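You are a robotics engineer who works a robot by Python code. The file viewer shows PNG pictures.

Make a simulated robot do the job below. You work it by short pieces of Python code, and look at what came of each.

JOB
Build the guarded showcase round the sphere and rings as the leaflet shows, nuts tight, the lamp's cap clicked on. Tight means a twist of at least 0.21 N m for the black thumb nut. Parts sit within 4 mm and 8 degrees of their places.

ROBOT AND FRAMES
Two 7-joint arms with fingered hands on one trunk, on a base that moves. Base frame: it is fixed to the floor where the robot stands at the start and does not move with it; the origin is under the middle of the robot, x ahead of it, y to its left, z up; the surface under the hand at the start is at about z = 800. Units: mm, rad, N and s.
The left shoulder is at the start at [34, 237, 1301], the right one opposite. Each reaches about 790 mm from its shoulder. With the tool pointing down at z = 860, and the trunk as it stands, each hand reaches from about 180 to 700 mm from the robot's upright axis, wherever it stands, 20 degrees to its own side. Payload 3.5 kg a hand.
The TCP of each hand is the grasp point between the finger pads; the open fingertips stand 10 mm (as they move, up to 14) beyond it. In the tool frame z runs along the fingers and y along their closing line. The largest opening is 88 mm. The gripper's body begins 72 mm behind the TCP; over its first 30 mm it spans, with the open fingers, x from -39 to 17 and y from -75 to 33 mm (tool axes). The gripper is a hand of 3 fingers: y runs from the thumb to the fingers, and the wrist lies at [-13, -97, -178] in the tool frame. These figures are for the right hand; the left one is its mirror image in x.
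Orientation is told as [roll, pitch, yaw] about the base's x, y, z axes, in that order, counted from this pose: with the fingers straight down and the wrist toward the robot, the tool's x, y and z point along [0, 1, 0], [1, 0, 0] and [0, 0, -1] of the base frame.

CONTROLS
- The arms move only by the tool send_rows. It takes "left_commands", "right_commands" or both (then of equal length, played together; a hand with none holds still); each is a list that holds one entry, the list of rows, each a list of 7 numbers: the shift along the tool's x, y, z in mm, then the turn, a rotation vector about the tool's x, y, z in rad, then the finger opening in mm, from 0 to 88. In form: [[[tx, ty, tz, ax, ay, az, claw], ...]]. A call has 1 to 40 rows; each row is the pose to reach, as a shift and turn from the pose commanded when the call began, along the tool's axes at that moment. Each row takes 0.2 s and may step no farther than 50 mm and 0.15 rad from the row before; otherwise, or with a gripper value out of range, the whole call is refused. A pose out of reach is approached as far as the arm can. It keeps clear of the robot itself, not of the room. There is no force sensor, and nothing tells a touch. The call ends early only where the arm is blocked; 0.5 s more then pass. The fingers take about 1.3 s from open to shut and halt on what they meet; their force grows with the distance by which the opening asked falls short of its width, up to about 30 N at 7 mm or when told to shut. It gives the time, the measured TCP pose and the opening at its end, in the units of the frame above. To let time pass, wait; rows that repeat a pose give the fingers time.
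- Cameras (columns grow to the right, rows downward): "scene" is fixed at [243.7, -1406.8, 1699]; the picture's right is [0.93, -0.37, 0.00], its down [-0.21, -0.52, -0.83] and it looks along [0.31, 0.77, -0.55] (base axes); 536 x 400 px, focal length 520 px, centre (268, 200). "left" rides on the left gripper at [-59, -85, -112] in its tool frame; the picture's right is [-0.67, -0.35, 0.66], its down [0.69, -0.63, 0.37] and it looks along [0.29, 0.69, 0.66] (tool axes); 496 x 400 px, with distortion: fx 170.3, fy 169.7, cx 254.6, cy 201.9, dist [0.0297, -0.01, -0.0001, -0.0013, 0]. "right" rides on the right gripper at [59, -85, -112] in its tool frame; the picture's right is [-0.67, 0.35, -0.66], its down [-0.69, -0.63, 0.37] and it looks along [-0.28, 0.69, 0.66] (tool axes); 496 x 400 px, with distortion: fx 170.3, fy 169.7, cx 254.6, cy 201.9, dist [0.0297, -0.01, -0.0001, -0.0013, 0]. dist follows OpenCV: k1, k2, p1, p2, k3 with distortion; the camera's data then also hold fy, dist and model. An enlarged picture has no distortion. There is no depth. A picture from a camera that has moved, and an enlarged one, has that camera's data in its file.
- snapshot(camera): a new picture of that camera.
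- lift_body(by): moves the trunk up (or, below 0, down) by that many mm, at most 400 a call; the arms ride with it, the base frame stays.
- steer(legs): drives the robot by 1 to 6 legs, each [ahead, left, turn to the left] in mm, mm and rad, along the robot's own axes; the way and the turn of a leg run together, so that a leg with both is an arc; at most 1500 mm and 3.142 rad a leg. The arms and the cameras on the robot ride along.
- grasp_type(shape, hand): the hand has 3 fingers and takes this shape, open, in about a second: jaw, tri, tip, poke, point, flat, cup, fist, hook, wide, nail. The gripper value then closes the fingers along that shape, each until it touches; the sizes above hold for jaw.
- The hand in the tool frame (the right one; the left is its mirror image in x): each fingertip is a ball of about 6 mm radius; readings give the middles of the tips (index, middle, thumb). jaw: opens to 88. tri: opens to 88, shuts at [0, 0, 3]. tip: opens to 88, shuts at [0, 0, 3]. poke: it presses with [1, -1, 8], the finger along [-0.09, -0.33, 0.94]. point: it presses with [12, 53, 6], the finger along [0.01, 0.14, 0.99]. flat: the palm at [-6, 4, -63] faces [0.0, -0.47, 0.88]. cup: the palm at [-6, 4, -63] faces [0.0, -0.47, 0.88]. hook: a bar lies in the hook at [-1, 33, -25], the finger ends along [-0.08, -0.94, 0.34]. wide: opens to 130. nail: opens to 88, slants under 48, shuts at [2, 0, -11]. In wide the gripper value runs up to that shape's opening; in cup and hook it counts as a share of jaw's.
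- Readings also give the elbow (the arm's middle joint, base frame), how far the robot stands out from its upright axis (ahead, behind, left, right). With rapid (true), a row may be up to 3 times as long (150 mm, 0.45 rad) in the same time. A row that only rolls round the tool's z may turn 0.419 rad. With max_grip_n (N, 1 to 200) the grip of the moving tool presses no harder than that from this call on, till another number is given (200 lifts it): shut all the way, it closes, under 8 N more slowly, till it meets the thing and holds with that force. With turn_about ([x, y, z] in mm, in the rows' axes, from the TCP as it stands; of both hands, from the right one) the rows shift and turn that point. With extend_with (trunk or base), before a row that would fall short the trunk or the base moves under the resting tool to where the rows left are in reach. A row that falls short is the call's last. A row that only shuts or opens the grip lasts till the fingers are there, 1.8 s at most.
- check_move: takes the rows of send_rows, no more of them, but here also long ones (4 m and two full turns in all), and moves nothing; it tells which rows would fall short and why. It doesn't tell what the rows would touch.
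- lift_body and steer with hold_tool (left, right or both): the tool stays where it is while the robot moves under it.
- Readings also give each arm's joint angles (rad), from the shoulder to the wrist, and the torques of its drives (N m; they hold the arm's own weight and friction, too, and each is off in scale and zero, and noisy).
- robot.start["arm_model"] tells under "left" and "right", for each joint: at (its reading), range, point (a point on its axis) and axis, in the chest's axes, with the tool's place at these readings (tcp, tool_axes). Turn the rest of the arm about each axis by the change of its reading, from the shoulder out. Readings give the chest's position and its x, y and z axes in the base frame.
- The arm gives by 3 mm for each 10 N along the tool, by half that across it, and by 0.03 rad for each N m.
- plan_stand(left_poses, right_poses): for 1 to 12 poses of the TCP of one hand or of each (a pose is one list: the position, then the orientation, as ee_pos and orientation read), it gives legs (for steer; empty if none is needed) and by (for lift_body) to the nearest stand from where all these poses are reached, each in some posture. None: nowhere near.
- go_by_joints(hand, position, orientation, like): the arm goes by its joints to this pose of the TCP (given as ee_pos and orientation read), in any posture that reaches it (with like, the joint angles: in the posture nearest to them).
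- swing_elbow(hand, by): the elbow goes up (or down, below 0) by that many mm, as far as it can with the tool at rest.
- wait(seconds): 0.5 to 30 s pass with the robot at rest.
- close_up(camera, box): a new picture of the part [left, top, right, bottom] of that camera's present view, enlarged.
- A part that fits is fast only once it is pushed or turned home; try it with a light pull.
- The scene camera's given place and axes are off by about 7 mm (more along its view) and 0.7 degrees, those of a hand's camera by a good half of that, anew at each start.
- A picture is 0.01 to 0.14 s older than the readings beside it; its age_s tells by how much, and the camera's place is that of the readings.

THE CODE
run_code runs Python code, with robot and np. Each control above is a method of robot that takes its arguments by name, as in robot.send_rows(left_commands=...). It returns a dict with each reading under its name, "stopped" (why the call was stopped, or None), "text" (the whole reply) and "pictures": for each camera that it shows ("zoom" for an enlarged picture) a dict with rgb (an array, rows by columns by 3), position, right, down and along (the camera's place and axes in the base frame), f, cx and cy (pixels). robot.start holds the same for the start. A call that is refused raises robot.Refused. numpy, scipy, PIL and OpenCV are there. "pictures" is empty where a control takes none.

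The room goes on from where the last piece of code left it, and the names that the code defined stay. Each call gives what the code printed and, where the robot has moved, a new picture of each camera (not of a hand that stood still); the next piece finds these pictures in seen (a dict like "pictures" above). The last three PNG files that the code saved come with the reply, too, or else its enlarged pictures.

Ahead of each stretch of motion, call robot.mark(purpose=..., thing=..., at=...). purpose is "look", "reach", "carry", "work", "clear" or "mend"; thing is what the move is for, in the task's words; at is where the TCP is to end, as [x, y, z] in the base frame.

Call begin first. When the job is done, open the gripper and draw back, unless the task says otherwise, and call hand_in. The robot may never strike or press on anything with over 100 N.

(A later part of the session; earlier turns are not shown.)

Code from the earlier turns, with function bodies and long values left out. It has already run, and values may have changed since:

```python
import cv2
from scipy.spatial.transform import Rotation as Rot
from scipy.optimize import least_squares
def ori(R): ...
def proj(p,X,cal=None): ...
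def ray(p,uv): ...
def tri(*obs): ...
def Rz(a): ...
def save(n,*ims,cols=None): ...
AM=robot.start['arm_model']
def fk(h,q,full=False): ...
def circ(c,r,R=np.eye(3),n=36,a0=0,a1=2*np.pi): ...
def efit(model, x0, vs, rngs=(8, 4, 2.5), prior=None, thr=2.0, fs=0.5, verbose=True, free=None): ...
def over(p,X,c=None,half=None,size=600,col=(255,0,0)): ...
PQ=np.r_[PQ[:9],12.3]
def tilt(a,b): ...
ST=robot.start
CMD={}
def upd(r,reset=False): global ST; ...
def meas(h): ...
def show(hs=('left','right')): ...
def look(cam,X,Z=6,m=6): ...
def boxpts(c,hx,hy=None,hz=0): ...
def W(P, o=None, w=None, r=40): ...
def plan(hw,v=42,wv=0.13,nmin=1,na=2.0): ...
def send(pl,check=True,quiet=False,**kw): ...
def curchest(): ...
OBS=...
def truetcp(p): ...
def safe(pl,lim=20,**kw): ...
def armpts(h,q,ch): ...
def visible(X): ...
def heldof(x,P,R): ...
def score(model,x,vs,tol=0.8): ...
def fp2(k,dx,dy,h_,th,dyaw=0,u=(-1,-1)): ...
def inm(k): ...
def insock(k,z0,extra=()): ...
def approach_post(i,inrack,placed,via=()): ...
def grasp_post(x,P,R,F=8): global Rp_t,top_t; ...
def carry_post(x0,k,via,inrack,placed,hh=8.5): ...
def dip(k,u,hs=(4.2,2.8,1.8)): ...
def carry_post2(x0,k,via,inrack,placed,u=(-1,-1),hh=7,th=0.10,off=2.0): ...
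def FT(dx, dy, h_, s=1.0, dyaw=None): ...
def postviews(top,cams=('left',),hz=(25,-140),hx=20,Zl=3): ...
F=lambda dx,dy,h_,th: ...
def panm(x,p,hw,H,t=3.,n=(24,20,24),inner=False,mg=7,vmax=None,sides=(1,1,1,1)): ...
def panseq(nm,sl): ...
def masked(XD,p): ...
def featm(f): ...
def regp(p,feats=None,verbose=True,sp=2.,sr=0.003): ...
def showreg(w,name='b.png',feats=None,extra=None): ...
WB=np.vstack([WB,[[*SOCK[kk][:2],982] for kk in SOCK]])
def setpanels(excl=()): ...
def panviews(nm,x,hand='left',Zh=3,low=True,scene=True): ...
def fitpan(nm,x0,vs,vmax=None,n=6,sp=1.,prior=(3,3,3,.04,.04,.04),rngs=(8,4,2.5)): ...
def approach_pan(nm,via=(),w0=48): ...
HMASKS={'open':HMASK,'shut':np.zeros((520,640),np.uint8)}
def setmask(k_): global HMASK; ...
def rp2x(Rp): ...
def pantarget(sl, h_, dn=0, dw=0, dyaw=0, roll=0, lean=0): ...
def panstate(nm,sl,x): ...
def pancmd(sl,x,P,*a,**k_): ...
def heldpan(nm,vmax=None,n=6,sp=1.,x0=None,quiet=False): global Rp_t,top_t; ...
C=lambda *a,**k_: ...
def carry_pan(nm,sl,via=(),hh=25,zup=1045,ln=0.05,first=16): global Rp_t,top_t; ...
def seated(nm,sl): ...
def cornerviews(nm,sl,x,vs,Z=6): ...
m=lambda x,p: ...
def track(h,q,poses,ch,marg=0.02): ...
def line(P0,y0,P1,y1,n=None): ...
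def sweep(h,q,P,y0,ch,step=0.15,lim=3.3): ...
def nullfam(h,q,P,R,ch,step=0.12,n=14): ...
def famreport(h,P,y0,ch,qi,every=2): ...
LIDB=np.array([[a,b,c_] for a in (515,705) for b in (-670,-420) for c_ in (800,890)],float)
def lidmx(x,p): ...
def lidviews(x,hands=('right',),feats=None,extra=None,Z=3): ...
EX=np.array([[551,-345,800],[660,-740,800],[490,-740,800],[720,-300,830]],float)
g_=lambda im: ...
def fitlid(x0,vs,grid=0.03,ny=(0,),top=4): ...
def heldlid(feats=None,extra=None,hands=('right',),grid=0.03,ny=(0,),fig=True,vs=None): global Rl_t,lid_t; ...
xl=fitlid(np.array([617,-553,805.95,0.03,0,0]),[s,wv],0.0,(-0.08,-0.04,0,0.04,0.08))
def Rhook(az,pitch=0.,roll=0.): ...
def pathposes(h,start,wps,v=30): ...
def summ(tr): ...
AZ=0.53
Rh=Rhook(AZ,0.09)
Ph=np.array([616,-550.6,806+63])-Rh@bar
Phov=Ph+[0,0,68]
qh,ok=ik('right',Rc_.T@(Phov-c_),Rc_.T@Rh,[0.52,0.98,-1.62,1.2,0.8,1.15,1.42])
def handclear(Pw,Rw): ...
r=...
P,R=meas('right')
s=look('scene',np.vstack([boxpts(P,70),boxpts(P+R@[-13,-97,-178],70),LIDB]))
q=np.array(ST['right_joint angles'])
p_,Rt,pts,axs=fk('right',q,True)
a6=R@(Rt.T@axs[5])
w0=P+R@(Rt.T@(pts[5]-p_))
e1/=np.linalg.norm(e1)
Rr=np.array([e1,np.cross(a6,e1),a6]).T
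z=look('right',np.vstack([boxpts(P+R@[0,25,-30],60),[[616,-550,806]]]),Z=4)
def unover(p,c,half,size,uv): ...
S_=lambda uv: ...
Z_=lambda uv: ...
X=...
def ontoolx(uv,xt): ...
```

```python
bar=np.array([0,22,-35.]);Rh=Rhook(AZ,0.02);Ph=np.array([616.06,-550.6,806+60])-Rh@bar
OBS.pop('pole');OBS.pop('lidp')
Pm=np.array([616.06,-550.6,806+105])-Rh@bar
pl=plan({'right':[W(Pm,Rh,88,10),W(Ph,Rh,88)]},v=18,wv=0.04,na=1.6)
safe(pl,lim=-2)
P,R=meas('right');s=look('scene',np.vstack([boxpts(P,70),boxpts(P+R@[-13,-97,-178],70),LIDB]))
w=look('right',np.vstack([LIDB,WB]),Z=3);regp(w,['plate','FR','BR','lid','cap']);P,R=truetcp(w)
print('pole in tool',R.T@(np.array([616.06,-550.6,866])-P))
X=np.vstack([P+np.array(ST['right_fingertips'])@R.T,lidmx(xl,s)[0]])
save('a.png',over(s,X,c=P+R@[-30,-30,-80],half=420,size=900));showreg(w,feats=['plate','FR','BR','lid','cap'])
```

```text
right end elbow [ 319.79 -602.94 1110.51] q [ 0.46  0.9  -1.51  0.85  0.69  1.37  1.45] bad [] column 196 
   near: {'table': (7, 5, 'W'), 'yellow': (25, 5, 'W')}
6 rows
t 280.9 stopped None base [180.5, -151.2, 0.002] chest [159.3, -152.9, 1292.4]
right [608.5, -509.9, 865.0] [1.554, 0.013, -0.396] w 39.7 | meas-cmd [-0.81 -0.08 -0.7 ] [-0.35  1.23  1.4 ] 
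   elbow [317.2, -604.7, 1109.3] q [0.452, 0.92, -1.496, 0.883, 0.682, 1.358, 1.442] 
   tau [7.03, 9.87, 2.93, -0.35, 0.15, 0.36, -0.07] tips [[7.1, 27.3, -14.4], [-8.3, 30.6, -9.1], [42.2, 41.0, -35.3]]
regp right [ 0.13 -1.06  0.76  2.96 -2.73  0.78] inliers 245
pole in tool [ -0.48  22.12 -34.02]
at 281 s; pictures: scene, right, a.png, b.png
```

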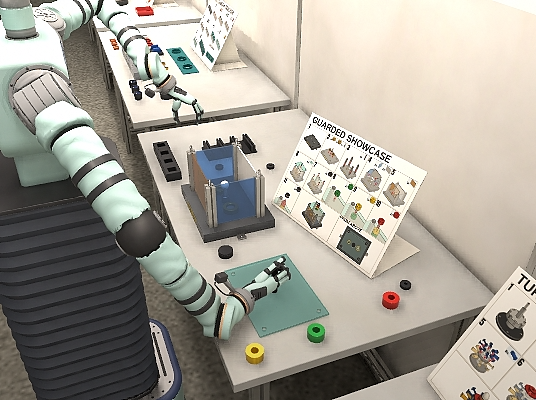

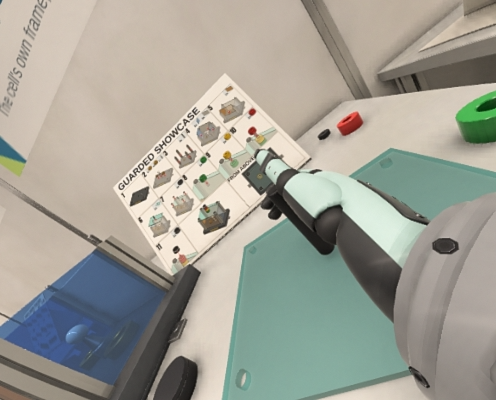

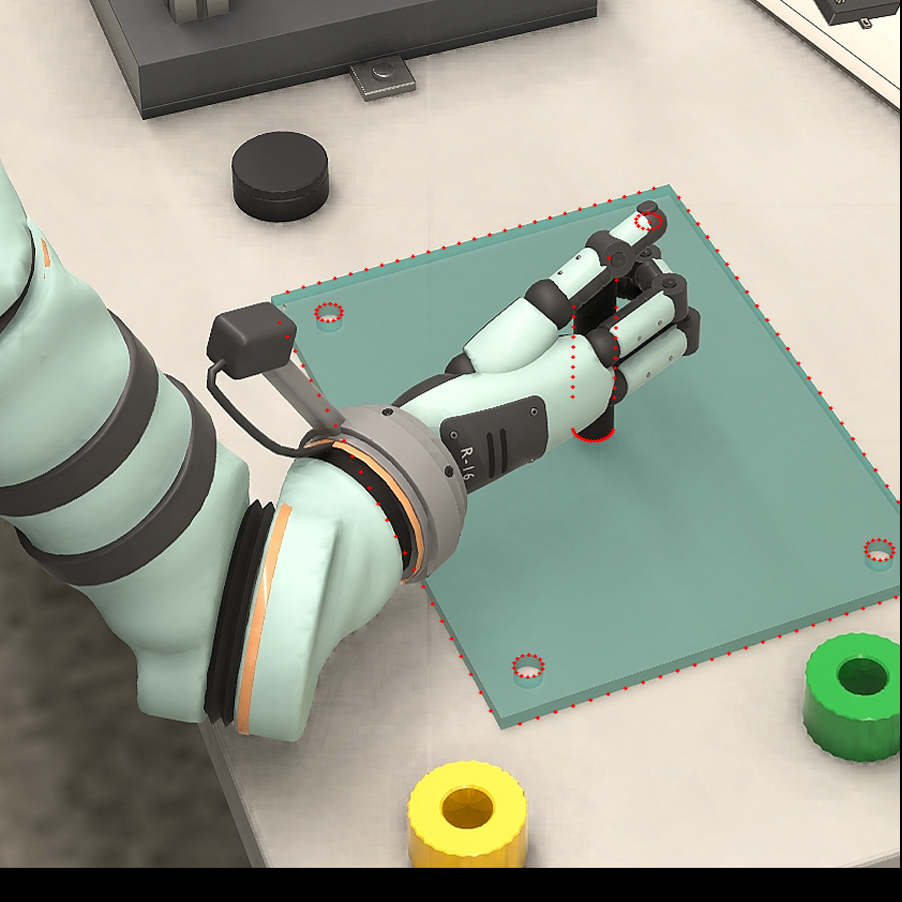

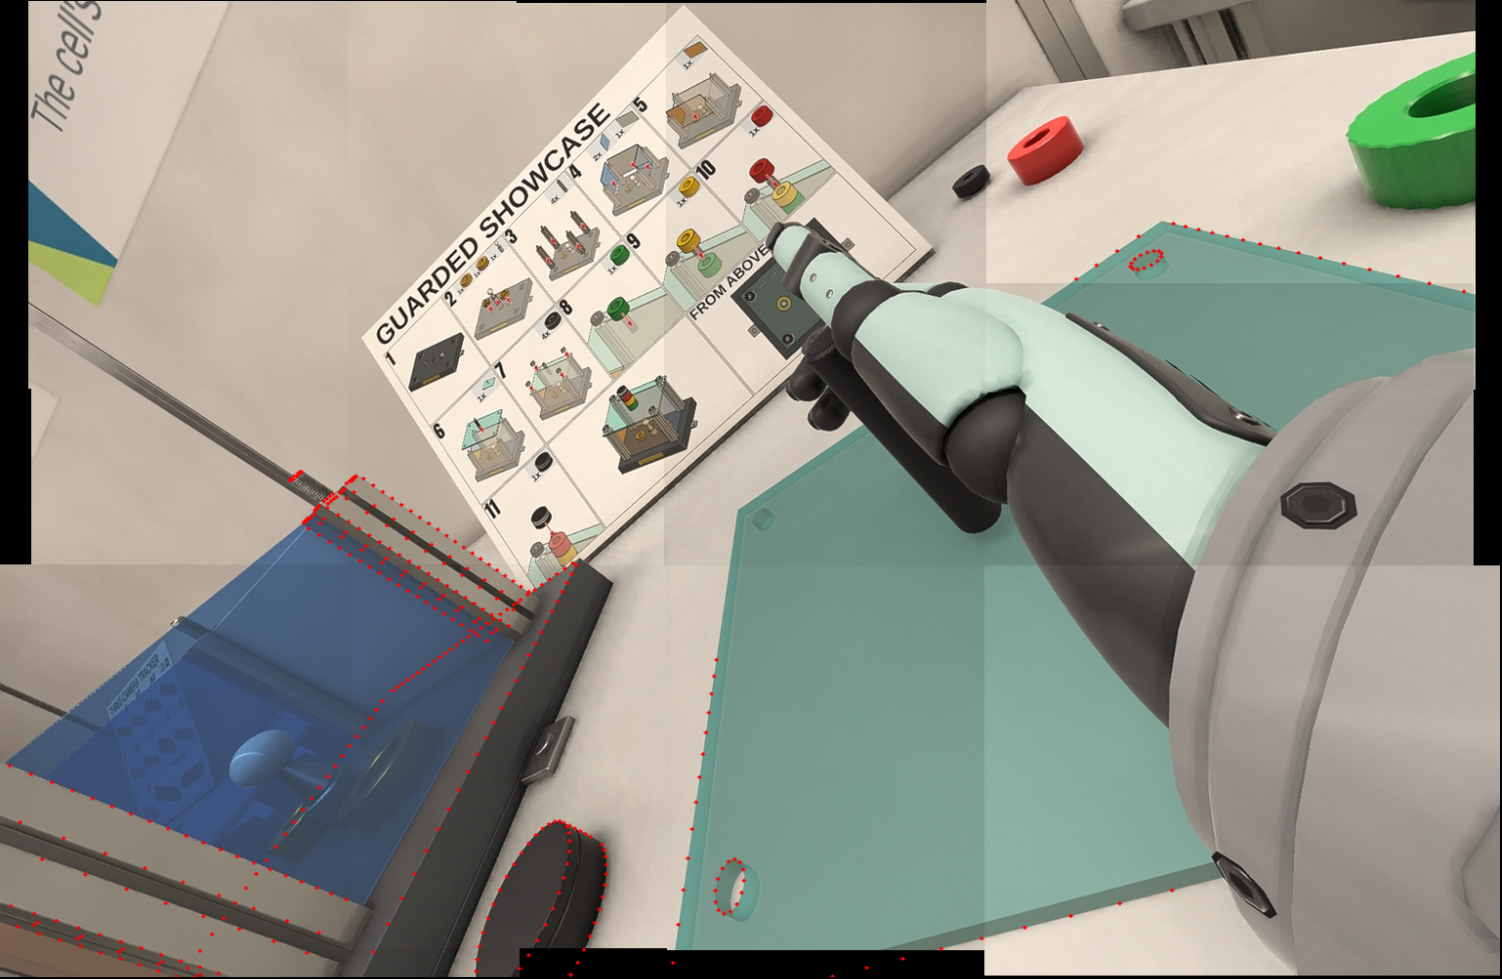

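```python
HK=np.array([(250,145),(262,138),(295,160),(350,170),(412,204),(520,185),(520,420),(410,420),(386,302),(318,260),(272,228),(255,215),(258,185)],float);HK[:,0]=509.2-HK[:,0]
HMASKS['hook']=np.zeros((520,640),np.uint8);cv2.fillPoly(HMASKS['hook'],[np.int32(HK+60)],1);setmask('hook')
c,Rc_,_=CMD['right']
send({'right':[(c,Rc_,0)]},max_grip_n=22)
P,R=meas('right');lid_t,Rl_t=heldof(xl+np.r_[R@[0,-3,-7],0,0,0],P,R)
def heldlid(feats=None,extra=None,hands=('right',),grid=0.03,ny=(0,),fig=True,vs=None,dxy=((0,0),)):
    global lid_t,Rl_t
    P,R=meas('right');x0=np.array([*(P+R@lid_t),*rp2x(R@Rl_t)])
    if vs is None:
        vs=[]
        for h in hands:
            setmask('hook' if h=='right' else 'open');vs+=lidviews(x0,(h,),feats,extra)[:1]
        setmask('hook');vs.append(lidviews(x0,(),feats,extra)[0])
    P,R=truetcp(vs[0]);x0=np.array([*(P+R@lid_t),*rp2x(R@Rl_t)])
    cand=[fitlid(x0+np.r_[d,0,0,0,0],vs,grid,ny) for d in dxy];x=max(cand,key=lambda y:score(lidmx,y,vs))
    lid_t,Rl_t=heldof(x,P,R);ax=Rl_t[:,2];pole=lid_t+ax*(0-lid_t[0])/ax[0]
    print('t',ST['t'],'lid in tool',lid_t,'pole at x=0',pole,'axis',ax*1e3,'tilt',x[4:6]*1e3,'yaw',x[3]);print('   tips',ST['right_fingertips'])
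    if fig: save('a.png',*[over(p,visible(lidmx(x,p)[0]),c=x[:3],half=min(p['f']*170/np.linalg.norm(x[:3]-p['position']),560),size=640) for p in vs])
    return x,P,R,vs
FT3=['plate','FR','BR','cap','green','red']
xl,P,R,vs=heldlid(FT3,np.vstack([WB,EX]),grid=0.02,ny=(-0.1,0,0.1),dxy=((0,0),(-4,0),(0,-4)))
```

```text
1 rows
t 282.2 stopped None base [180.5, -151.2, 0.002] chest [159.5, -153.0, 1292.4]
right [608.8, -509.9, 865.1] [1.552, 0.014, -0.397] w 15.7 | meas-cmd [-0.51 -0.08 -0.6 ] [-1.8   2.93  0.43] 
   elbow [320.0, -608.9, 1114.6] q [0.452, 0.923, -1.496, 0.888, 0.684, 1.354, 1.44] 
   tau [6.8, 9.78, 2.63, -0.08, 0.17, 0.38, -0.08] tips [[5.8, 11.8, -24.9], [-7.6, 3.5, -37.3], [42.2, 41.0, -35.3]]
regp right [ 0.33 -1.25  1.27  1.58 -1.07  0.72] inliers 282
scores [208, 207, 205, 205, 204, 204, 203, 203]
fit [ 610.8318 -552.412   805.9295    0.0265   -0.0012    0.0006] inl [(74, 194), (138, 194)] in1px 0.92 med 0.16
scores [207, 206, 204, 203, 203, 202, 202, 202]
fit [ 610.8392 -552.4171  805.9409    0.0265   -0.0012    0.0007] inl [(72, 194), (138, 194)] in1px 0.93 med 0.15
scores [207, 206, 205, 204, 198, 198, 182, 178]
fit [ 610.8252 -552.4194  805.9427    0.0266   -0.0012    0.0008] inl [(75, 194), (141, 194)] in1px 0.93 med 0.17
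t 282.2 lid in tool [-61.05  18.38 -36.56] pole at x=0 [  0.    17.56 -37.52] axis [999.79 -13.46 -15.58] tilt [-1.17  0.67] yaw 0.0264578816802779
   tips [[5.8, 11.8, -24.9], [-7.6, 3.5, -37.3], [42.2, 41.0, -35.3]]
at 282 s; pictures: scene, right, a.png
```

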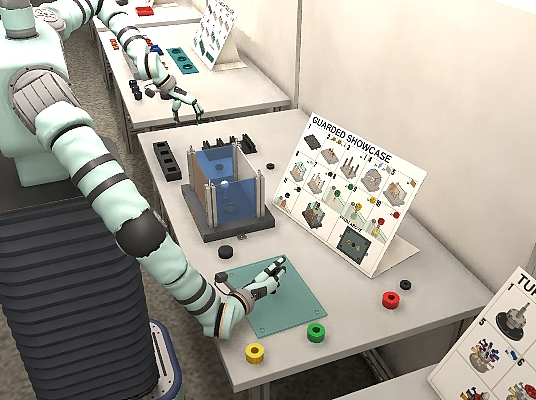

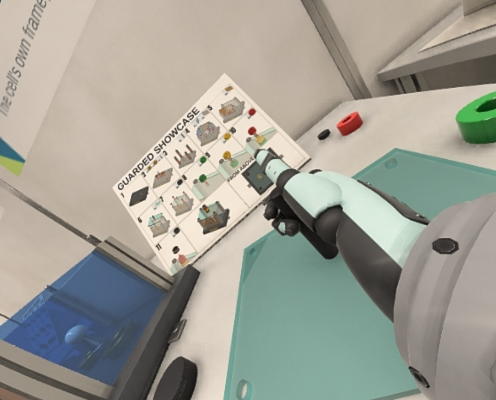

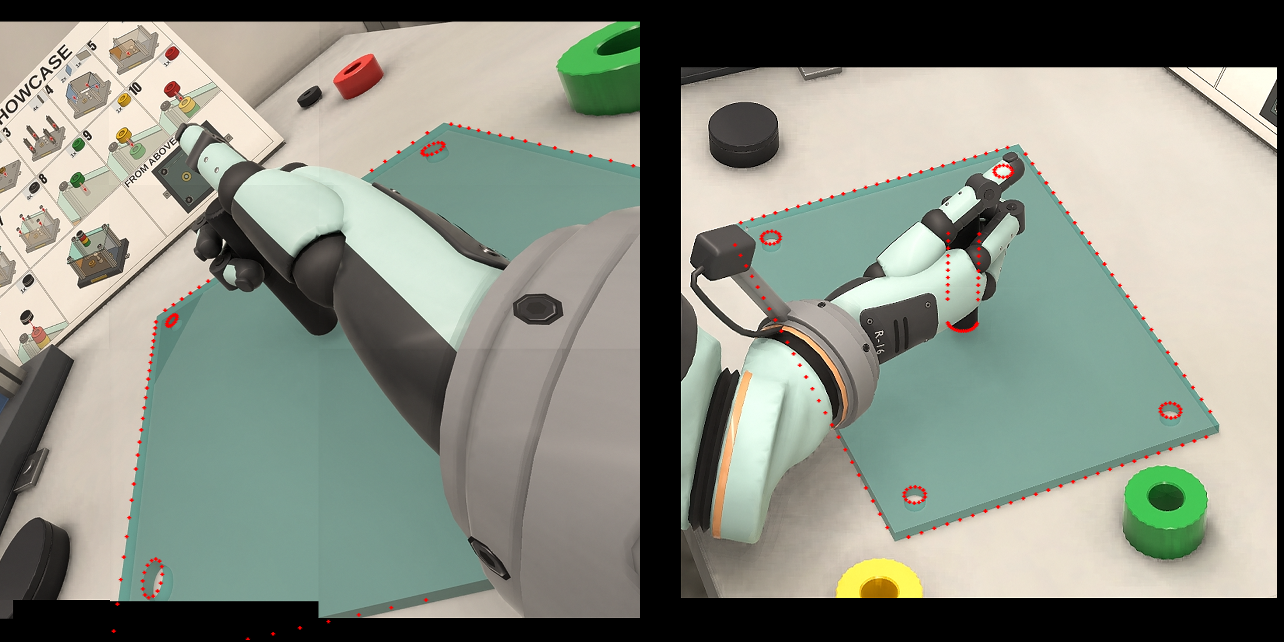

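```python
c,Rc_,_=CMD['right']
pl=plan({'right':[W(c+[0,0,16],Rc_,0)]},v=6,na=1.2);pl['right']=[(c,Rc_,0)]*2+pl['right']
send(pl)
xl,P,R,vs=heldlid(FT3,np.vstack([WB,EX]),grid=0.04,ny=(-0.05,0,0.05))
```

```text
6 rows
t 283.9 stopped None base [180.5, -151.2, 0.002] chest [159.5, -153.4, 1292.4]
right [609.2, -510.1, 881.4] [1.556, 0.015, -0.4] w 1.1 | meas-cmd [-0.11 -0.28 -0.3 ] [ 2.27  2.3  -2.63] 
   elbow [316.1, -622.1, 1129.6] q [0.45, 0.991, -1.478, 1.005, 0.712, 1.311, 1.419] 
   tau [9.05, 10.03, 3.68, -0.13, 0.08, 0.91, -0.06] tips [[5.9, 0.6, -43.3], [-7.8, 0.4, -50.9], [32.9, 44.1, -37.0]]
regp right [-0.96 -0.97  1.37  1.23 -1.62  0.78] inliers 308
scores [32, 31, 31, 31, 30, 30, 29, 28]
fit [ 607.0376 -552.0341  825.3788   -0.024     0.057     0.0273] inl [(12, 194), (37, 194)] in1px 0.78 med 0.44
t 283.9 lid in tool [-57.96  15.64 -37.63] pole at x=0 [  0.    17.58 -40.82] axis [997.93  33.37 -54.91] tilt [57.04 27.35] yaw -0.023998770098948564
   tips [[5.9, 0.6, -43.3], [-7.8, 0.4, -50.9], [32.9, 44.1, -37.0]]
at 284 s; pictures: scene, right, a.png
```

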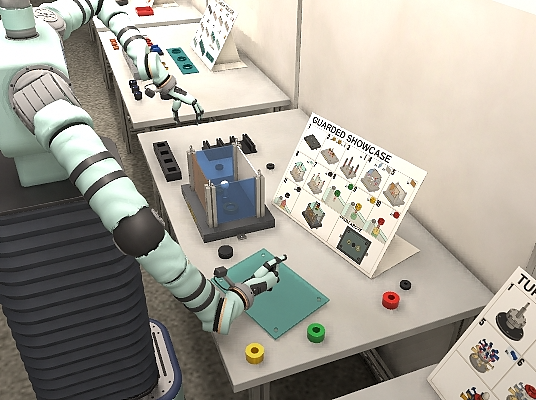

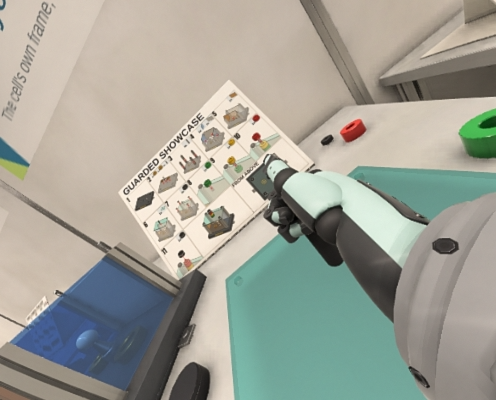

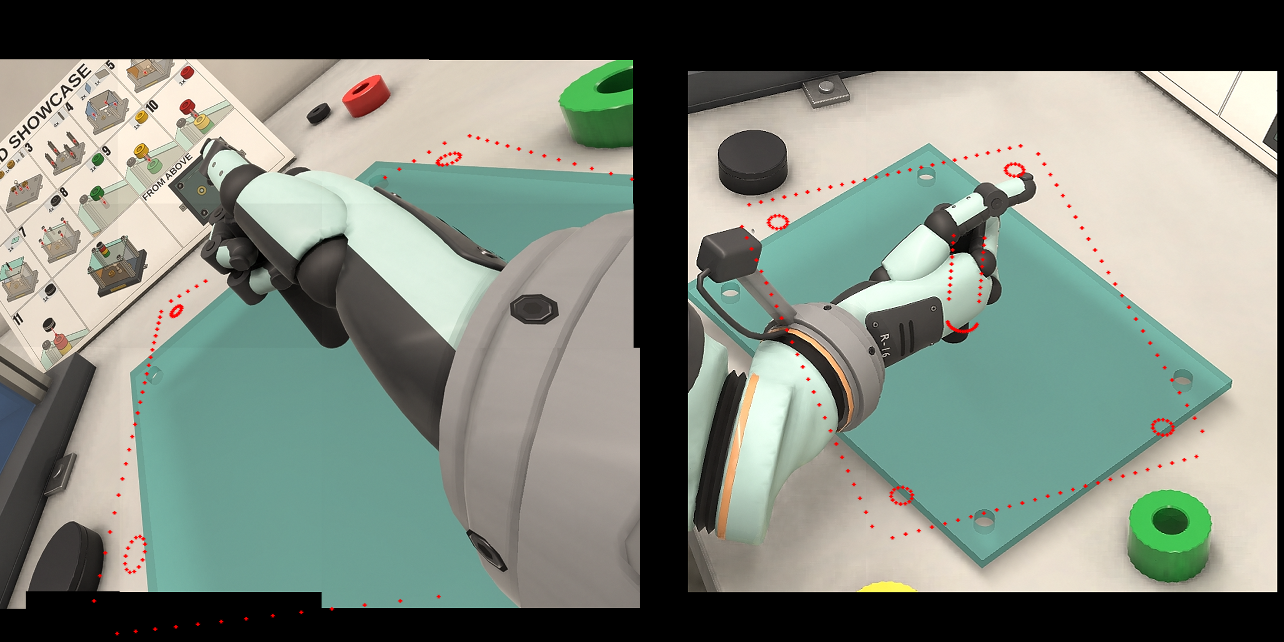

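```python
import inspect
ps={c:robot.snapshot(camera=c)['pictures'][c] for c in ['scene','right','left']}
save('a.png',*[cv2.resize(ps[c]['rgb'],None,fx=1.8,fy=1.8,interpolation=cv2.INTER_CUBIC) for c in ['scene','right']])
x0=np.array([606,-553,820,0.5,0,0.])
setmask('hook')
vs=lidviews(x0,('right',),['cap','green','yellow','red','nut4','plate','FR','BR'])
save('b.png',*[over(p,visible(lidmx(x0,p)[0]),c=x0[:3],half=min(p['f']*200/np.linalg.norm(x0[:3]-p['position']),800),size=900) for p in vs])
```

```text
regp right [-1.04 -0.99  1.33  1.33 -1.86  0.7 ] inliers 371
at 284 s; pictures: a.png, b.png
```

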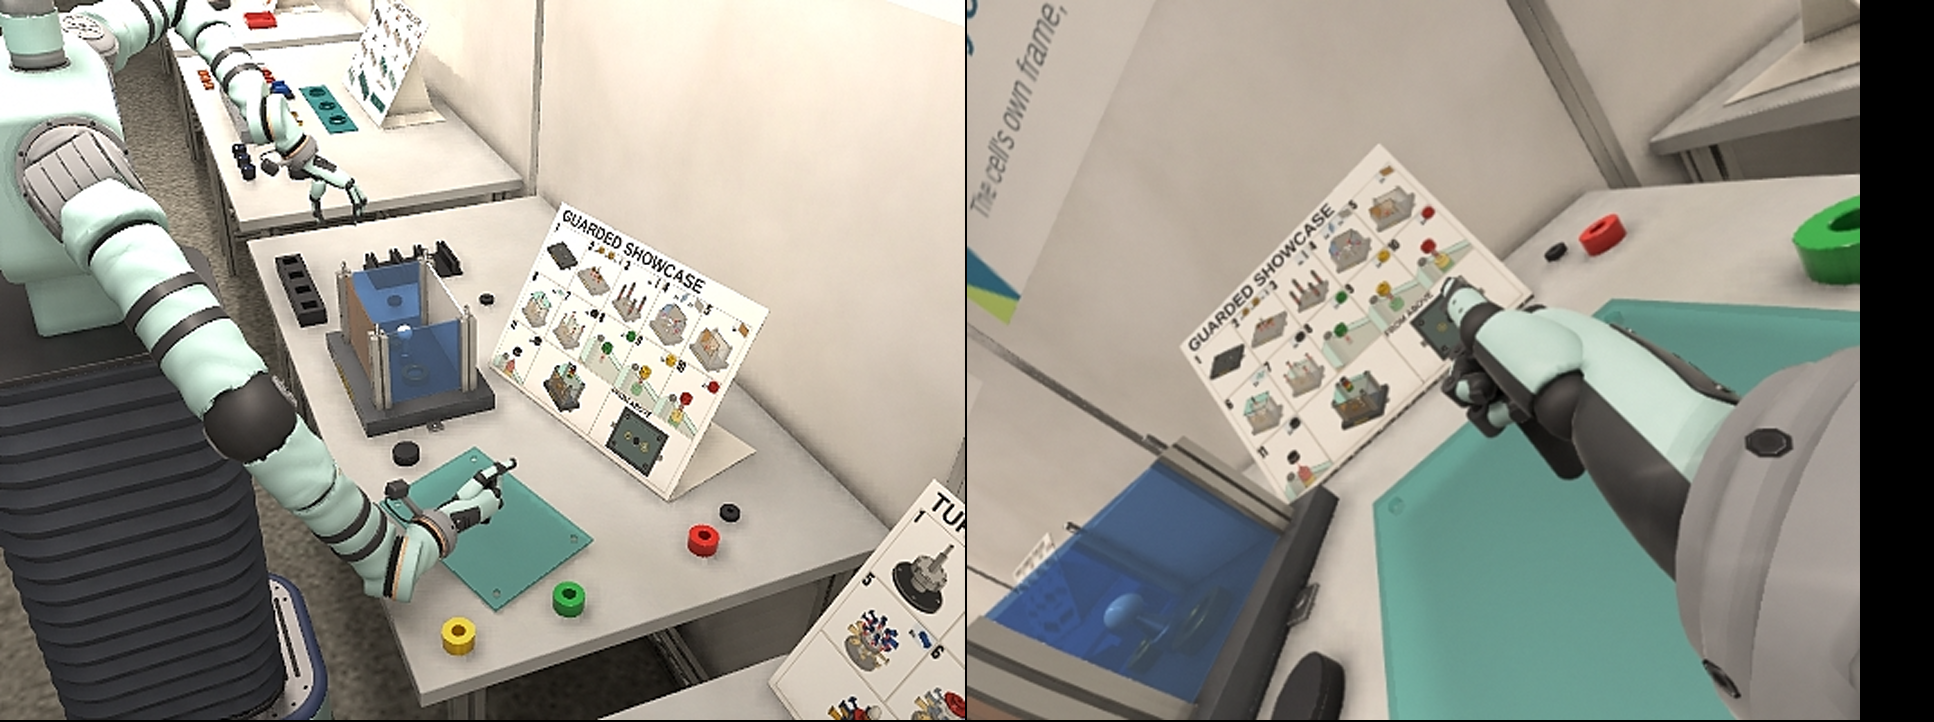

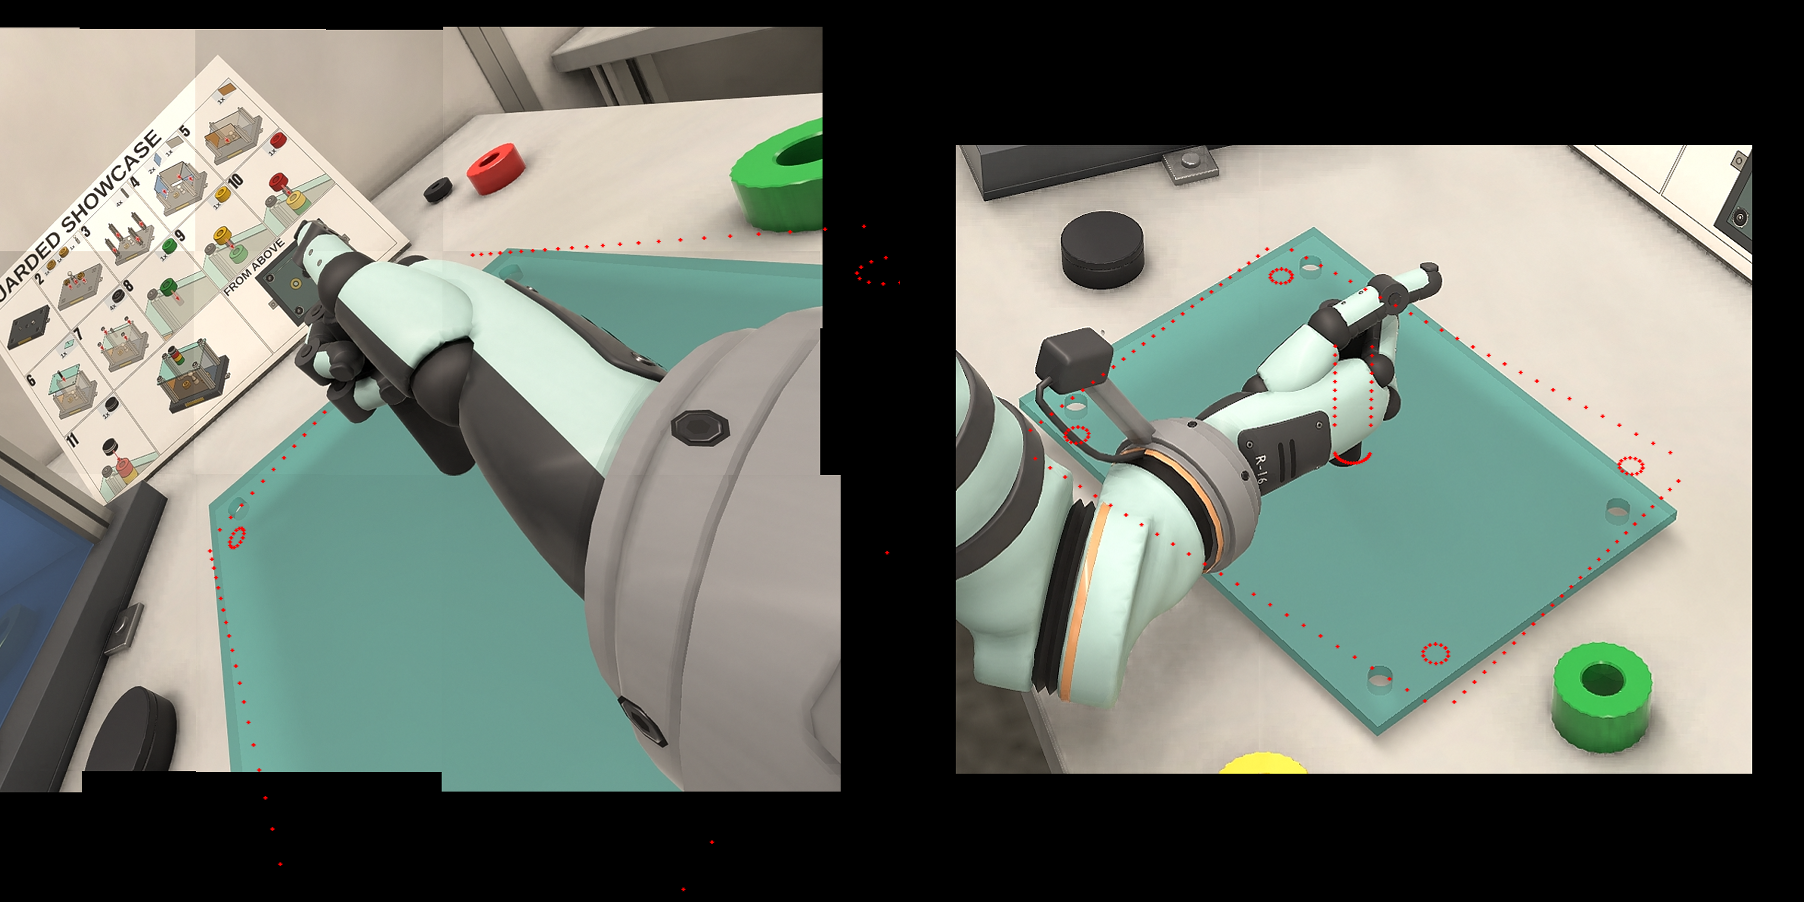

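```python
def unc(p,uv,c,half,size):
    cc=proj(p,c);s=size/(2*half);return np.array(uv)/s+cc-half
H=[min(p['f']*200/np.linalg.norm(x0[:3]-p['position']),800) for p in vs]
obs=[(1,(70,100),(1310-902,266)),(1,(-70,100),(1075-902,405)),(1,(70,-100),(1617-902,511)),(1,(-70,-100),(1379-902,680)),(0,(70,100),(237,508)),(0,(70,-100),(510,272))]
def f(x):
    R_=tilt(x[4],x[5])@Rz(x[3]);r=[]
    for k,h,uv in obs:
        r+=list(proj(vs[k],x[:3]+R_@[h[0],h[1],0])-unc(vs[k],uv,x0[:3],H[k],900))
    return np.array(r)
s=least_squares(f,x0);print(s.x,s.fun)
x=efit(lidmx,s.x,vs,prior=[4,4,3,.05,.05,.05],rngs=(8,5,3,2))
R_=tilt(x[4],x[5])@Rz(x[3])
print('corners bottom',np.array([x[:3]+R_@[a*88,b*118,-6] for a in(-1,1) for b in(-1,1)]))
P,R=truetcp(vs[0]);lid_t,Rl_t=heldof(x,P,R);print(P,lid_t,Rl_t);xl=x
save('b.png',*[over(p,visible(lidmx(x,p)[0]),c=x0[:3],half=h,size=900) for p,h in zip(vs,H)])
```

```text
[ 600.8  -553.69  818.44    0.35    0.06    0.  ] [-0.74 -0.83 -0.17  0.41 -0.28 -1.5   0.27 -0.38  1.37 -1.07  1.21  1.09]
fit [ 601.139  -553.7456  820.5224    0.3485    0.0606    0.0055] inl [(44, 194), (157, 194)] in1px 0.91 med 0.11
corners bottom [[ 558.67 -694.09  806.22]
 [ 478.11 -472.7   820.11]
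 [ 724.1  -634.07  808.96]
 [ 643.54 -412.68  822.84]]
[ 608.23 -510.93  883.05] [-62.91  10.98 -41.4 ] [[ 0.03  0.06  1.  ]
 [ 0.73 -0.68  0.01]
 [ 0.68  0.73 -0.07]]
at 284 s; pictures: b.png
```

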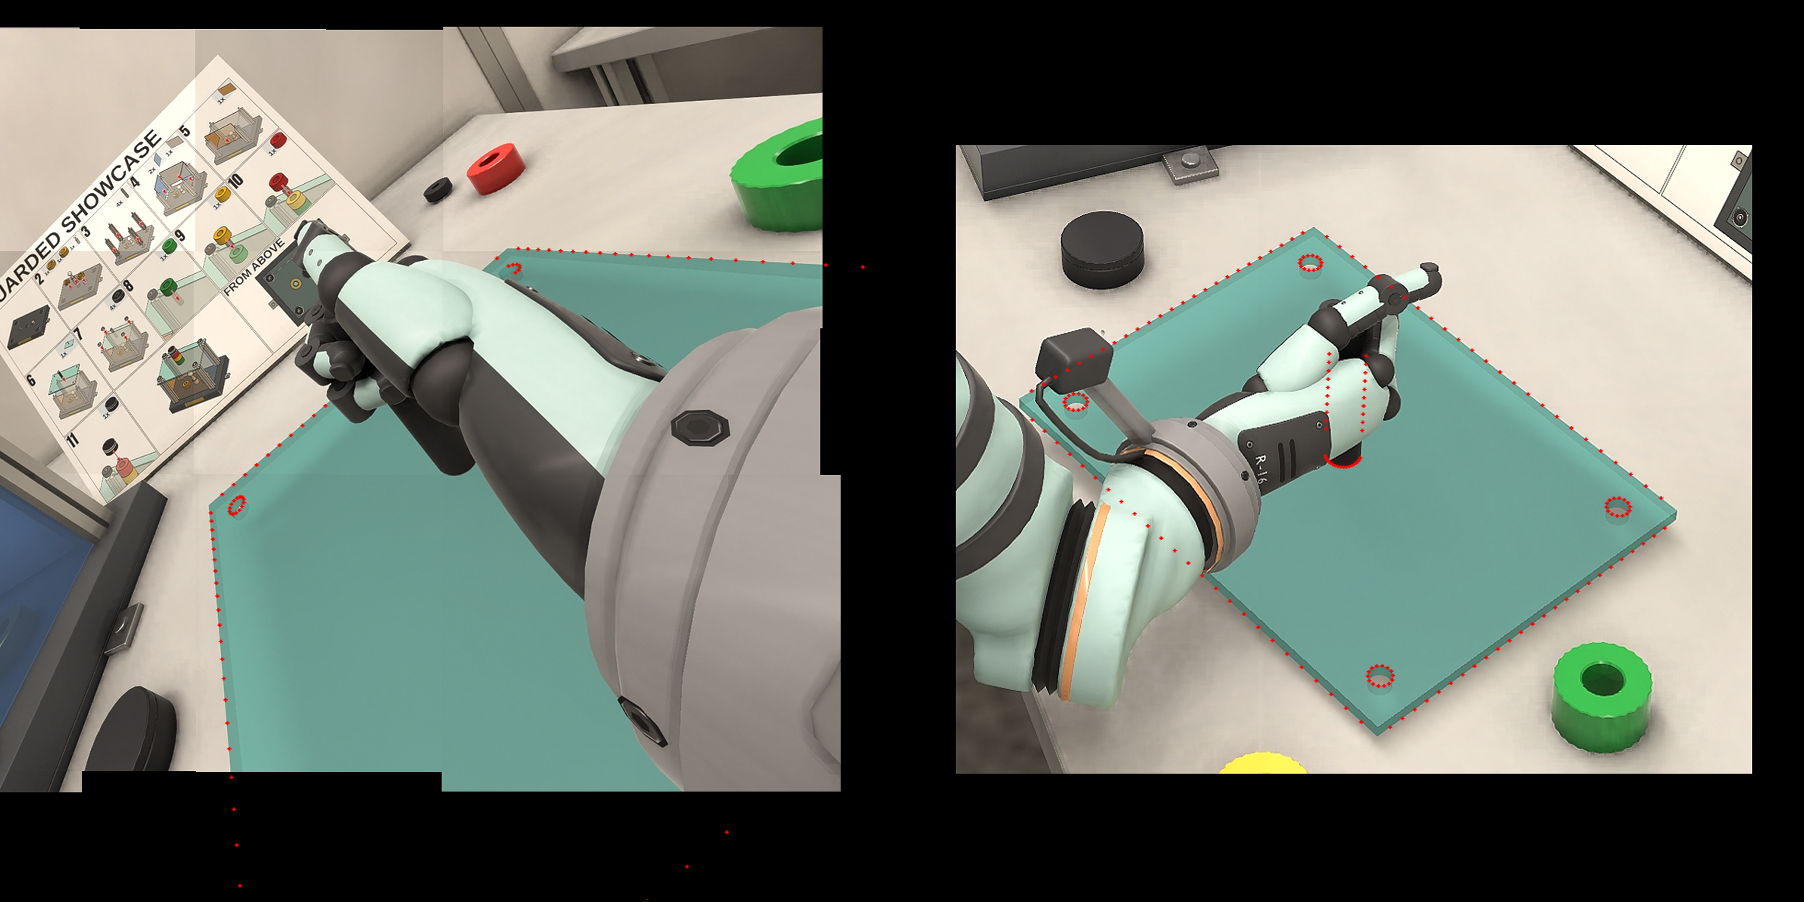

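```python
Rg=Rz(PQ[3])@Rl_t.T
def Pl(c): return np.array(c,float)-Rg@lid_t
Pg=Pl([618.3,-168.9,965.7]);print(Pg,Rg,ori(Rg))
ch=curchest();q=np.array(ST['right_joint angles']);print(ch,ST['right_elbow'],np.array(AM['right']['range']))
P0,R0=CMD['right'][:2]
wps=[W(P0+[0,0,60],R0),W(Pl([610,-520,1005]),Rg),W(Pl([618.3,-168.9,1005]),Rg),W(Pg,Rg)]
ps=pathposes('right',(P0,R0),wps)
for qq in nullfam('right',q,P0,R0,ch)[::2]:
    tr=track('right',qq,ps,ch);print(armpts('right',qq,ch)[2].round(),qq,summ(tr),'\n      ->',tr[-1][6].round(),tr[-1][0])
print('final family')
for qq in nullfam('right',tr[-1][0],Pg,Rg,ch)[::1]:
    t=track('right',qq,[(Pg,Rg)]*2,ch);print(t[-1][6].round(),qq,summ(t))
```

```text
[ 641.37 -127.93 1025.55] [[ 0.04  0.72  0.69]
 [ 0.06 -0.69  0.72]
 [ 1.    0.01 -0.07]] [ 1.5  -0.01 -0.77]
(array([ 159.5, -153.4, 1292.4]), array([[ 1.  ,  0.  ,  0.02],
       [-0.  ,  1.  , -0.  ],
       [-0.02,  0.  ,  1.  ]])) [316.1, -622.1, 1129.6] [[-1.15  2.97]
 [-0.4   2.57]
 [-2.57  2.57]
 [ 0.03  2.51]
 [-2.86  2.86]
 [-2.86  2.86]
 [-3.    3.  ]]
[ 400. -574. 1149.] [ 0.87  0.81 -2.51  0.97  1.27  1.86  1.16] ok 1 lim 0.02 obs 25 col 80 chest 136 jump 0.18 
      -> [ 500. -407. 1203.] [ 1.28  0.35 -2.    1.77  2.06  2.1  -0.12]
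[ 400. -574. 1149.] [ 0.87  0.81 -2.51  0.97  1.27  1.86  1.16] ok 1 lim 0.02 obs 25 col 80 chest 136 jump 0.18 
      -> [ 500. -407. 1203.] [ 1.28  0.35 -2.    1.77  2.06  2.1  -0.12]
[ 400. -574. 1149.] [ 0.87  0.81 -2.51  0.97  1.27  1.86  1.16] ok 1 lim 0.02 obs 25 col 80 chest 136 jump 0.18 
      -> [ 500. -407. 1203.] [ 1.28  0.35 -2.    1.77  2.06  2.1  -0.12]
[ 400. -574. 1149.] [ 0.87  0.81 -2.51  0.97  1.27  1.86  1.16] ok 1 lim 0.02 obs 25 col 80 chest 136 jump 0.18 
      -> [ 500. -407. 1203.] [ 1.28  0.35 -2.    1.77  2.06  2.1  -0.12]
[ 400. -574. 1149.] [ 0.87  0.81 -2.52  0.97  1.27  1.86  1.16] ok 1 lim 0.02 obs 25 col 80 chest 136 jump 0.18 
      -> [ 500. -407. 1203.] [ 1.28  0.35 -2.    1.77  2.06  2.1  -0.12]
[ 374. -596. 1147.] [ 0.76  0.91 -2.19  0.97  1.1   1.67  1.23] ok 1 lim 0.37 obs 25 col 80 chest 136 jump 0.18 
      -> [ 476. -440. 1159.] [ 1.09  0.42 -1.79  1.77  1.96  1.95 -0.25]
[ 344. -612. 1139.] [ 0.61  0.97 -1.83  0.98  0.91  1.48  1.32] ok 1 lim 0.37 obs 25 col 77 chest 135 jump 0.20 
      -> [ 435. -463. 1108.] [ 0.85  0.44 -1.54  1.78  1.88  1.73 -0.35]
[ 312. -621. 1128.] [ 0.45  0.99 -1.48  1.    0.71  1.31  1.42] ok 1 lim 0.37 obs 25 col 48 chest 112 jump 0.24 
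      -> [ 381. -466. 1059.] [ 0.6   0.4  -1.27  1.77  1.83  1.47 -0.44]
[ 288. -617. 1109.] [ 0.31  0.94 -1.15  0.97  0.47  1.18  1.57] ok 1 lim 0.38 obs 25 col 9 chest 85 jump 0.40 
      -> [ 317. -444. 1018.] [ 0.36  0.28 -1.01  1.76  1.81  1.16 -0.53]
[ 265. -608. 1090.] [ 0.19  0.87 -0.84  0.97  0.19  1.09  1.73] ok 1 lim 0.02 obs 25 col -70 chest 17 jump 0.34 
      -> [ 172. -271. 1017.] [-0.18 -0.38 -0.4   1.74 -0.89 -0.21  2.09]
[ 247. -593. 1071.] [ 0.11  0.78 -0.55  0.96 -0.13  1.04  1.9 ] ok 1 lim 0.02 obs 25 col -71 chest 22 jump 0.28 
      -> [ 172. -271. 1017.] [-0.18 -0.38 -0.4   1.74 -0.89 -0.21  2.09]
[ 235. -572. 1052.] [ 0.06  0.67 -0.29  0.96 -0.47  1.04  2.06] ok 1 lim 0.21 obs 25 col -77 chest 34 jump 0.22 
      -> [ 194. -322.  999.] [-0.07 -0.19 -0.53  1.74 -1.05 -0.44  2.55]
[ 231. -548. 1035.] [ 0.04  0.54 -0.04  0.96 -0.83  1.1   2.2 ] ok 1 lim 0.02 obs 25 col -29 chest 59 jump 0.27 
      -> [ 256. -401.  996.] [ 0.15  0.1  -0.79  1.76 -0.89 -0.85  2.97]
[ 233. -520. 1020.] [ 0.05  0.42  0.22  0.96 -1.19  1.2   2.29] ok 1 lim 0.02 obs 25 col -29 chest 59 jump 0.37 
      -> [ 256. -401.  996.] [ 0.15  0.1  -0.79  1.76 -0.89 -0.86  2.97]
[ 244. -491. 1010.] [ 0.09  0.29  0.48  0.96 -1.53  1.35  2.33] ok 0 lim 0.02 obs 12 col -76 chest 17 jump 1.56 
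      -> [ 184. -301. 1005.] [-0.12 -0.27 -0.48  1.74 -1.03 -0.35  2.42]
final family
[ 253. -398.  995.] [ 0.14  0.09 -0.77  1.75 -0.9  -0.84  2.95] ok 1 lim 0.05 obs 25 col -31 chest 59 jump 0.00
[ 253. -398.  995.] [ 0.14  0.09 -0.77  1.75 -0.9  -0.84  2.95] ok 1 lim 0.05 obs 25 col -31 chest 59 jump 0.00
[ 253. -398.  995.] [ 0.14  0.09 -0.77  1.75 -0.9  -0.84  2.95] ok 1 lim 0.05 obs 25 col -31 chest 59 jump 0.00
[ 253. -398.  995.] [ 0.14  0.09 -0.77  1.75 -0.9  -0.84  2.95] ok 1 lim 0.05 obs 25 col -31 chest 59 jump 0.00
[ 253. -398.  995.] [ 0.14  0.09 -0.77  1.75 -0.9  -0.84  2.95] ok 1 lim 0.05 obs 25 col -31 chest 59 jump 0.00
[ 253. -398.  995.] [ 0.14  0.09 -0.77  1.75 -0.9  -0.84  2.95] ok 1 lim 0.05 obs 25 col -31 chest 59 jump 0.00
[ 253. -398.  995.] [ 0.14  0.09 -0.77  1.75 -0.9  -0.84  2.95] ok 1 lim 0.05 obs 25 col -31 chest 59 jump 0.00
[ 253. -398.  995.] [ 0.14  0.09 -0.77  1.75 -0.9  -0.84  2.95] ok 1 lim 0.05 obs 25 col -31 chest 59 jump 0.00
[ 253. -398.  995.] [ 0.14  0.09 -0.77  1.75 -0.9  -0.84  2.95] ok 1 lim 0.05 obs 25 col -31 chest 59 jump 0.00
[ 253. -398.  995.] [ 0.14  0.09 -0.77  1.75 -0.9  -0.84  2.95] ok 1 lim 0.05 obs 25 col -31 chest 59 jump 0.00
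[ 253. -398.  995.] [ 0.14  0.09 -0.77  1.75 -0.9  -0.84  2.95] ok 1 lim 0.05 obs 25 col -31 chest 59 jump 0.00
[ 233. -378.  993.] [ 0.07  0.01 -0.7   1.75 -0.96 -0.72  2.85] ok 1 lim 0.16 obs 25 col -42 chest 51 jump 0.00
[ 213. -352.  993.] [-0.   -0.08 -0.62  1.75 -1.02 -0.59  2.72] ok 1 lim 0.28 obs 25 col -56 chest 43 jump 0.00
[ 196. -326.  998.] [-0.06 -0.18 -0.54  1.74 -1.05 -0.46  2.58] ok 1 lim 0.22 obs 25 col -75 chest 35 jump 0.00
[ 184. -301. 1005.] [-0.12 -0.27 -0.48  1.74 -1.03 -0.35  2.42] ok 1 lim 0.14 obs 25 col -76 chest 29 jump 0.00
[ 176. -281. 1012.] [-0.16 -0.34 -0.43  1.74 -0.98 -0.25  2.24] ok 1 lim 0.06 obs 25 col -73 chest 25 jump 0.00
[ 175. -279. 1013.] [-0.16 -0.35 -0.42  1.74 -0.96 -0.24  2.2 ] ok 1 lim 0.05 obs 25 col -72 chest 25 jump 0.00
[ 175. -279. 1013.] [-0.16 -0.35 -0.42  1.74 -0.95 -0.24  2.2 ] ok 1 lim 0.05 obs 25 col -72 chest 25 jump 0.00
[ 175. -279. 1013.] [-0.16 -0.35 -0.42  1.74 -0.95 -0.24  2.2 ] ok 1 lim 0.05 obs 25 col -72 chest 25 jump 0.00
[ 175. -279. 1013.] [-0.16 -0.35 -0.42  1.74 -0.95 -0.24  2.2 ] ok 1 lim 0.05 obs 25 col -72 chest 25 jump 0.00
[ 175. -279. 1013.] [-0.16 -0.35 -0.42  1.74 -0.95 -0.24  2.2 ] ok 1 lim 0.05 obs 25 col -72 chest 25 jump 0.00
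[ 175. -279. 1013.] [-0.16 -0.35 -0.42  1.74 -0.95 -0.24  2.2 ] ok 1 lim 0.05 obs 25 col -72 chest 25 jump 0.00
[ 175. -279. 1013.] [-0.16 -0.35 -0.42  1.74 -0.95 -0.24  2.2 ] ok 1 lim 0.05 obs 25 col -72 chest 25 jump 0.00
[ 175. -279. 1013.] [-0.16 -0.35 -0.42  1.74 -0.95 -0.24  2.2 ] ok 1 lim 0.05 obs 25 col -72 chest 25 jump 0.00
[ 175. -279. 1013.] [-0.16 -0.35 -0.42  1.74 -0.95 -0.24  2.2 ] ok 1 lim 0.05 obs 25 col -72 chest 25 jump 0.00
[ 175. -279. 1013.] [-0.16 -0.35 -0.42  1.74 -0.95 -0.24  2.2 ] ok 1 lim 0.05 obs 25 col -72 chest 25 jump 0.00
[ 175. -279. 1013.] [-0.16 -0.35 -0.42  1.74 -0.95 -0.24  2.2 ] ok 1 lim 0.05 obs 25 col -72 chest 25 jump 0.00
[ 175. -279. 1013.] [-0.16 -0.35 -0.42  1.74 -0.95 -0.24  2.2 ] ok 1 lim 0.05 obs 25 col -72 chest 25 jump 0.00
[ 175. -279. 1013.] [-0.16 -0.35 -0.42  1.74 -0.95 -0.24  2.2 ] ok 1 lim 0.05 obs 25 col -72 chest 25 jump 0.00
at 284 s; pictures: none, as the robot has not moved
```

```python
robot.mark(purpose='carry',thing='lid',at=[float(v) for v in Pg])
def lidpose(c,yaw,a=0,b=0):
    R=tilt(a,b)@Rz(yaw)@Rl_t.T;return np.array(c,float)-R@lid_t,R
P1,R1=lidpose([601,-553,845],0.33,0.03,0);P2,R2=lidpose([604,-548,885],0.2)
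old=(lid_t.copy(),Rl_t.copy())
safe(plan({'right':[W(P1,R1,0),W(P2,R2,0)]},v=18,wv=0.06),max_grip_n=22)
x,P,R,vs=heldlid(['cap','green','yellow','red','nut4','plate','FR','BR'])
print(old[0],lid_t,Rot.from_matrix(Rl_t@old[1].T).as_rotvec())
```

```text
right end elbow [ 287.98 -659.47 1178.92] q [ 0.4   1.21 -1.33  1.47  1.06  1.05  1.14] bad [] column 213 
   near: {'table': (31, 0, 'W'), 'yellow': (40, 0, 'W')}
5 rows
t 285.4 stopped None base [180.5, -151.2, 0.002] chest [160.2, -152.5, 1292.9]
right [619.2, -503.1, 946.0] [1.507, -0.014, -0.548] w 0.1 | meas-cmd [ 1.63 -0.12  1.15] [ 2.82 -0.74 -0.19] 
   elbow [290.5, -657.9, 1182.3] q [0.417, 1.223, -1.367, 1.478, 1.077, 1.068, 1.126] 
   tau [7.56, 10.24, 4.8, 0.9, -0.19, 0.8, -0.02] tips [[6.0, -4.3, -51.9], [-8.5, -3.3, -58.0], [41.2, 40.9, -35.4]]
regp right [ 0.39 -1.25  1.68  0.06  2.29 -0.74] inliers 217
scores [32, 31, 29, 28, 27, 27, 26, 24]
fit [ 604.9455 -550.528   888.1344    0.1925   -0.0046   -0.0408] inl [(21, 194), (31, 194)] in1px 0.79 med 0.44
t 285.4 lid in tool [-62.3   10.93 -42.95] pole at x=0 [  0.     9.35 -48.09] axis [996.29 -25.22 -82.23] tilt [ -4.57 -40.85] yaw 0.19249413104755628
   tips [[6.0, -4.3, -51.9], [-8.5, -3.3, -58.0], [41.2, 40.9, -35.4]]
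[-62.91  10.98 -41.4 ] [-62.3   10.93 -42.95] [-0.01  0.02 -0.04]
at 285 s; pictures: scene, right, a.png
```

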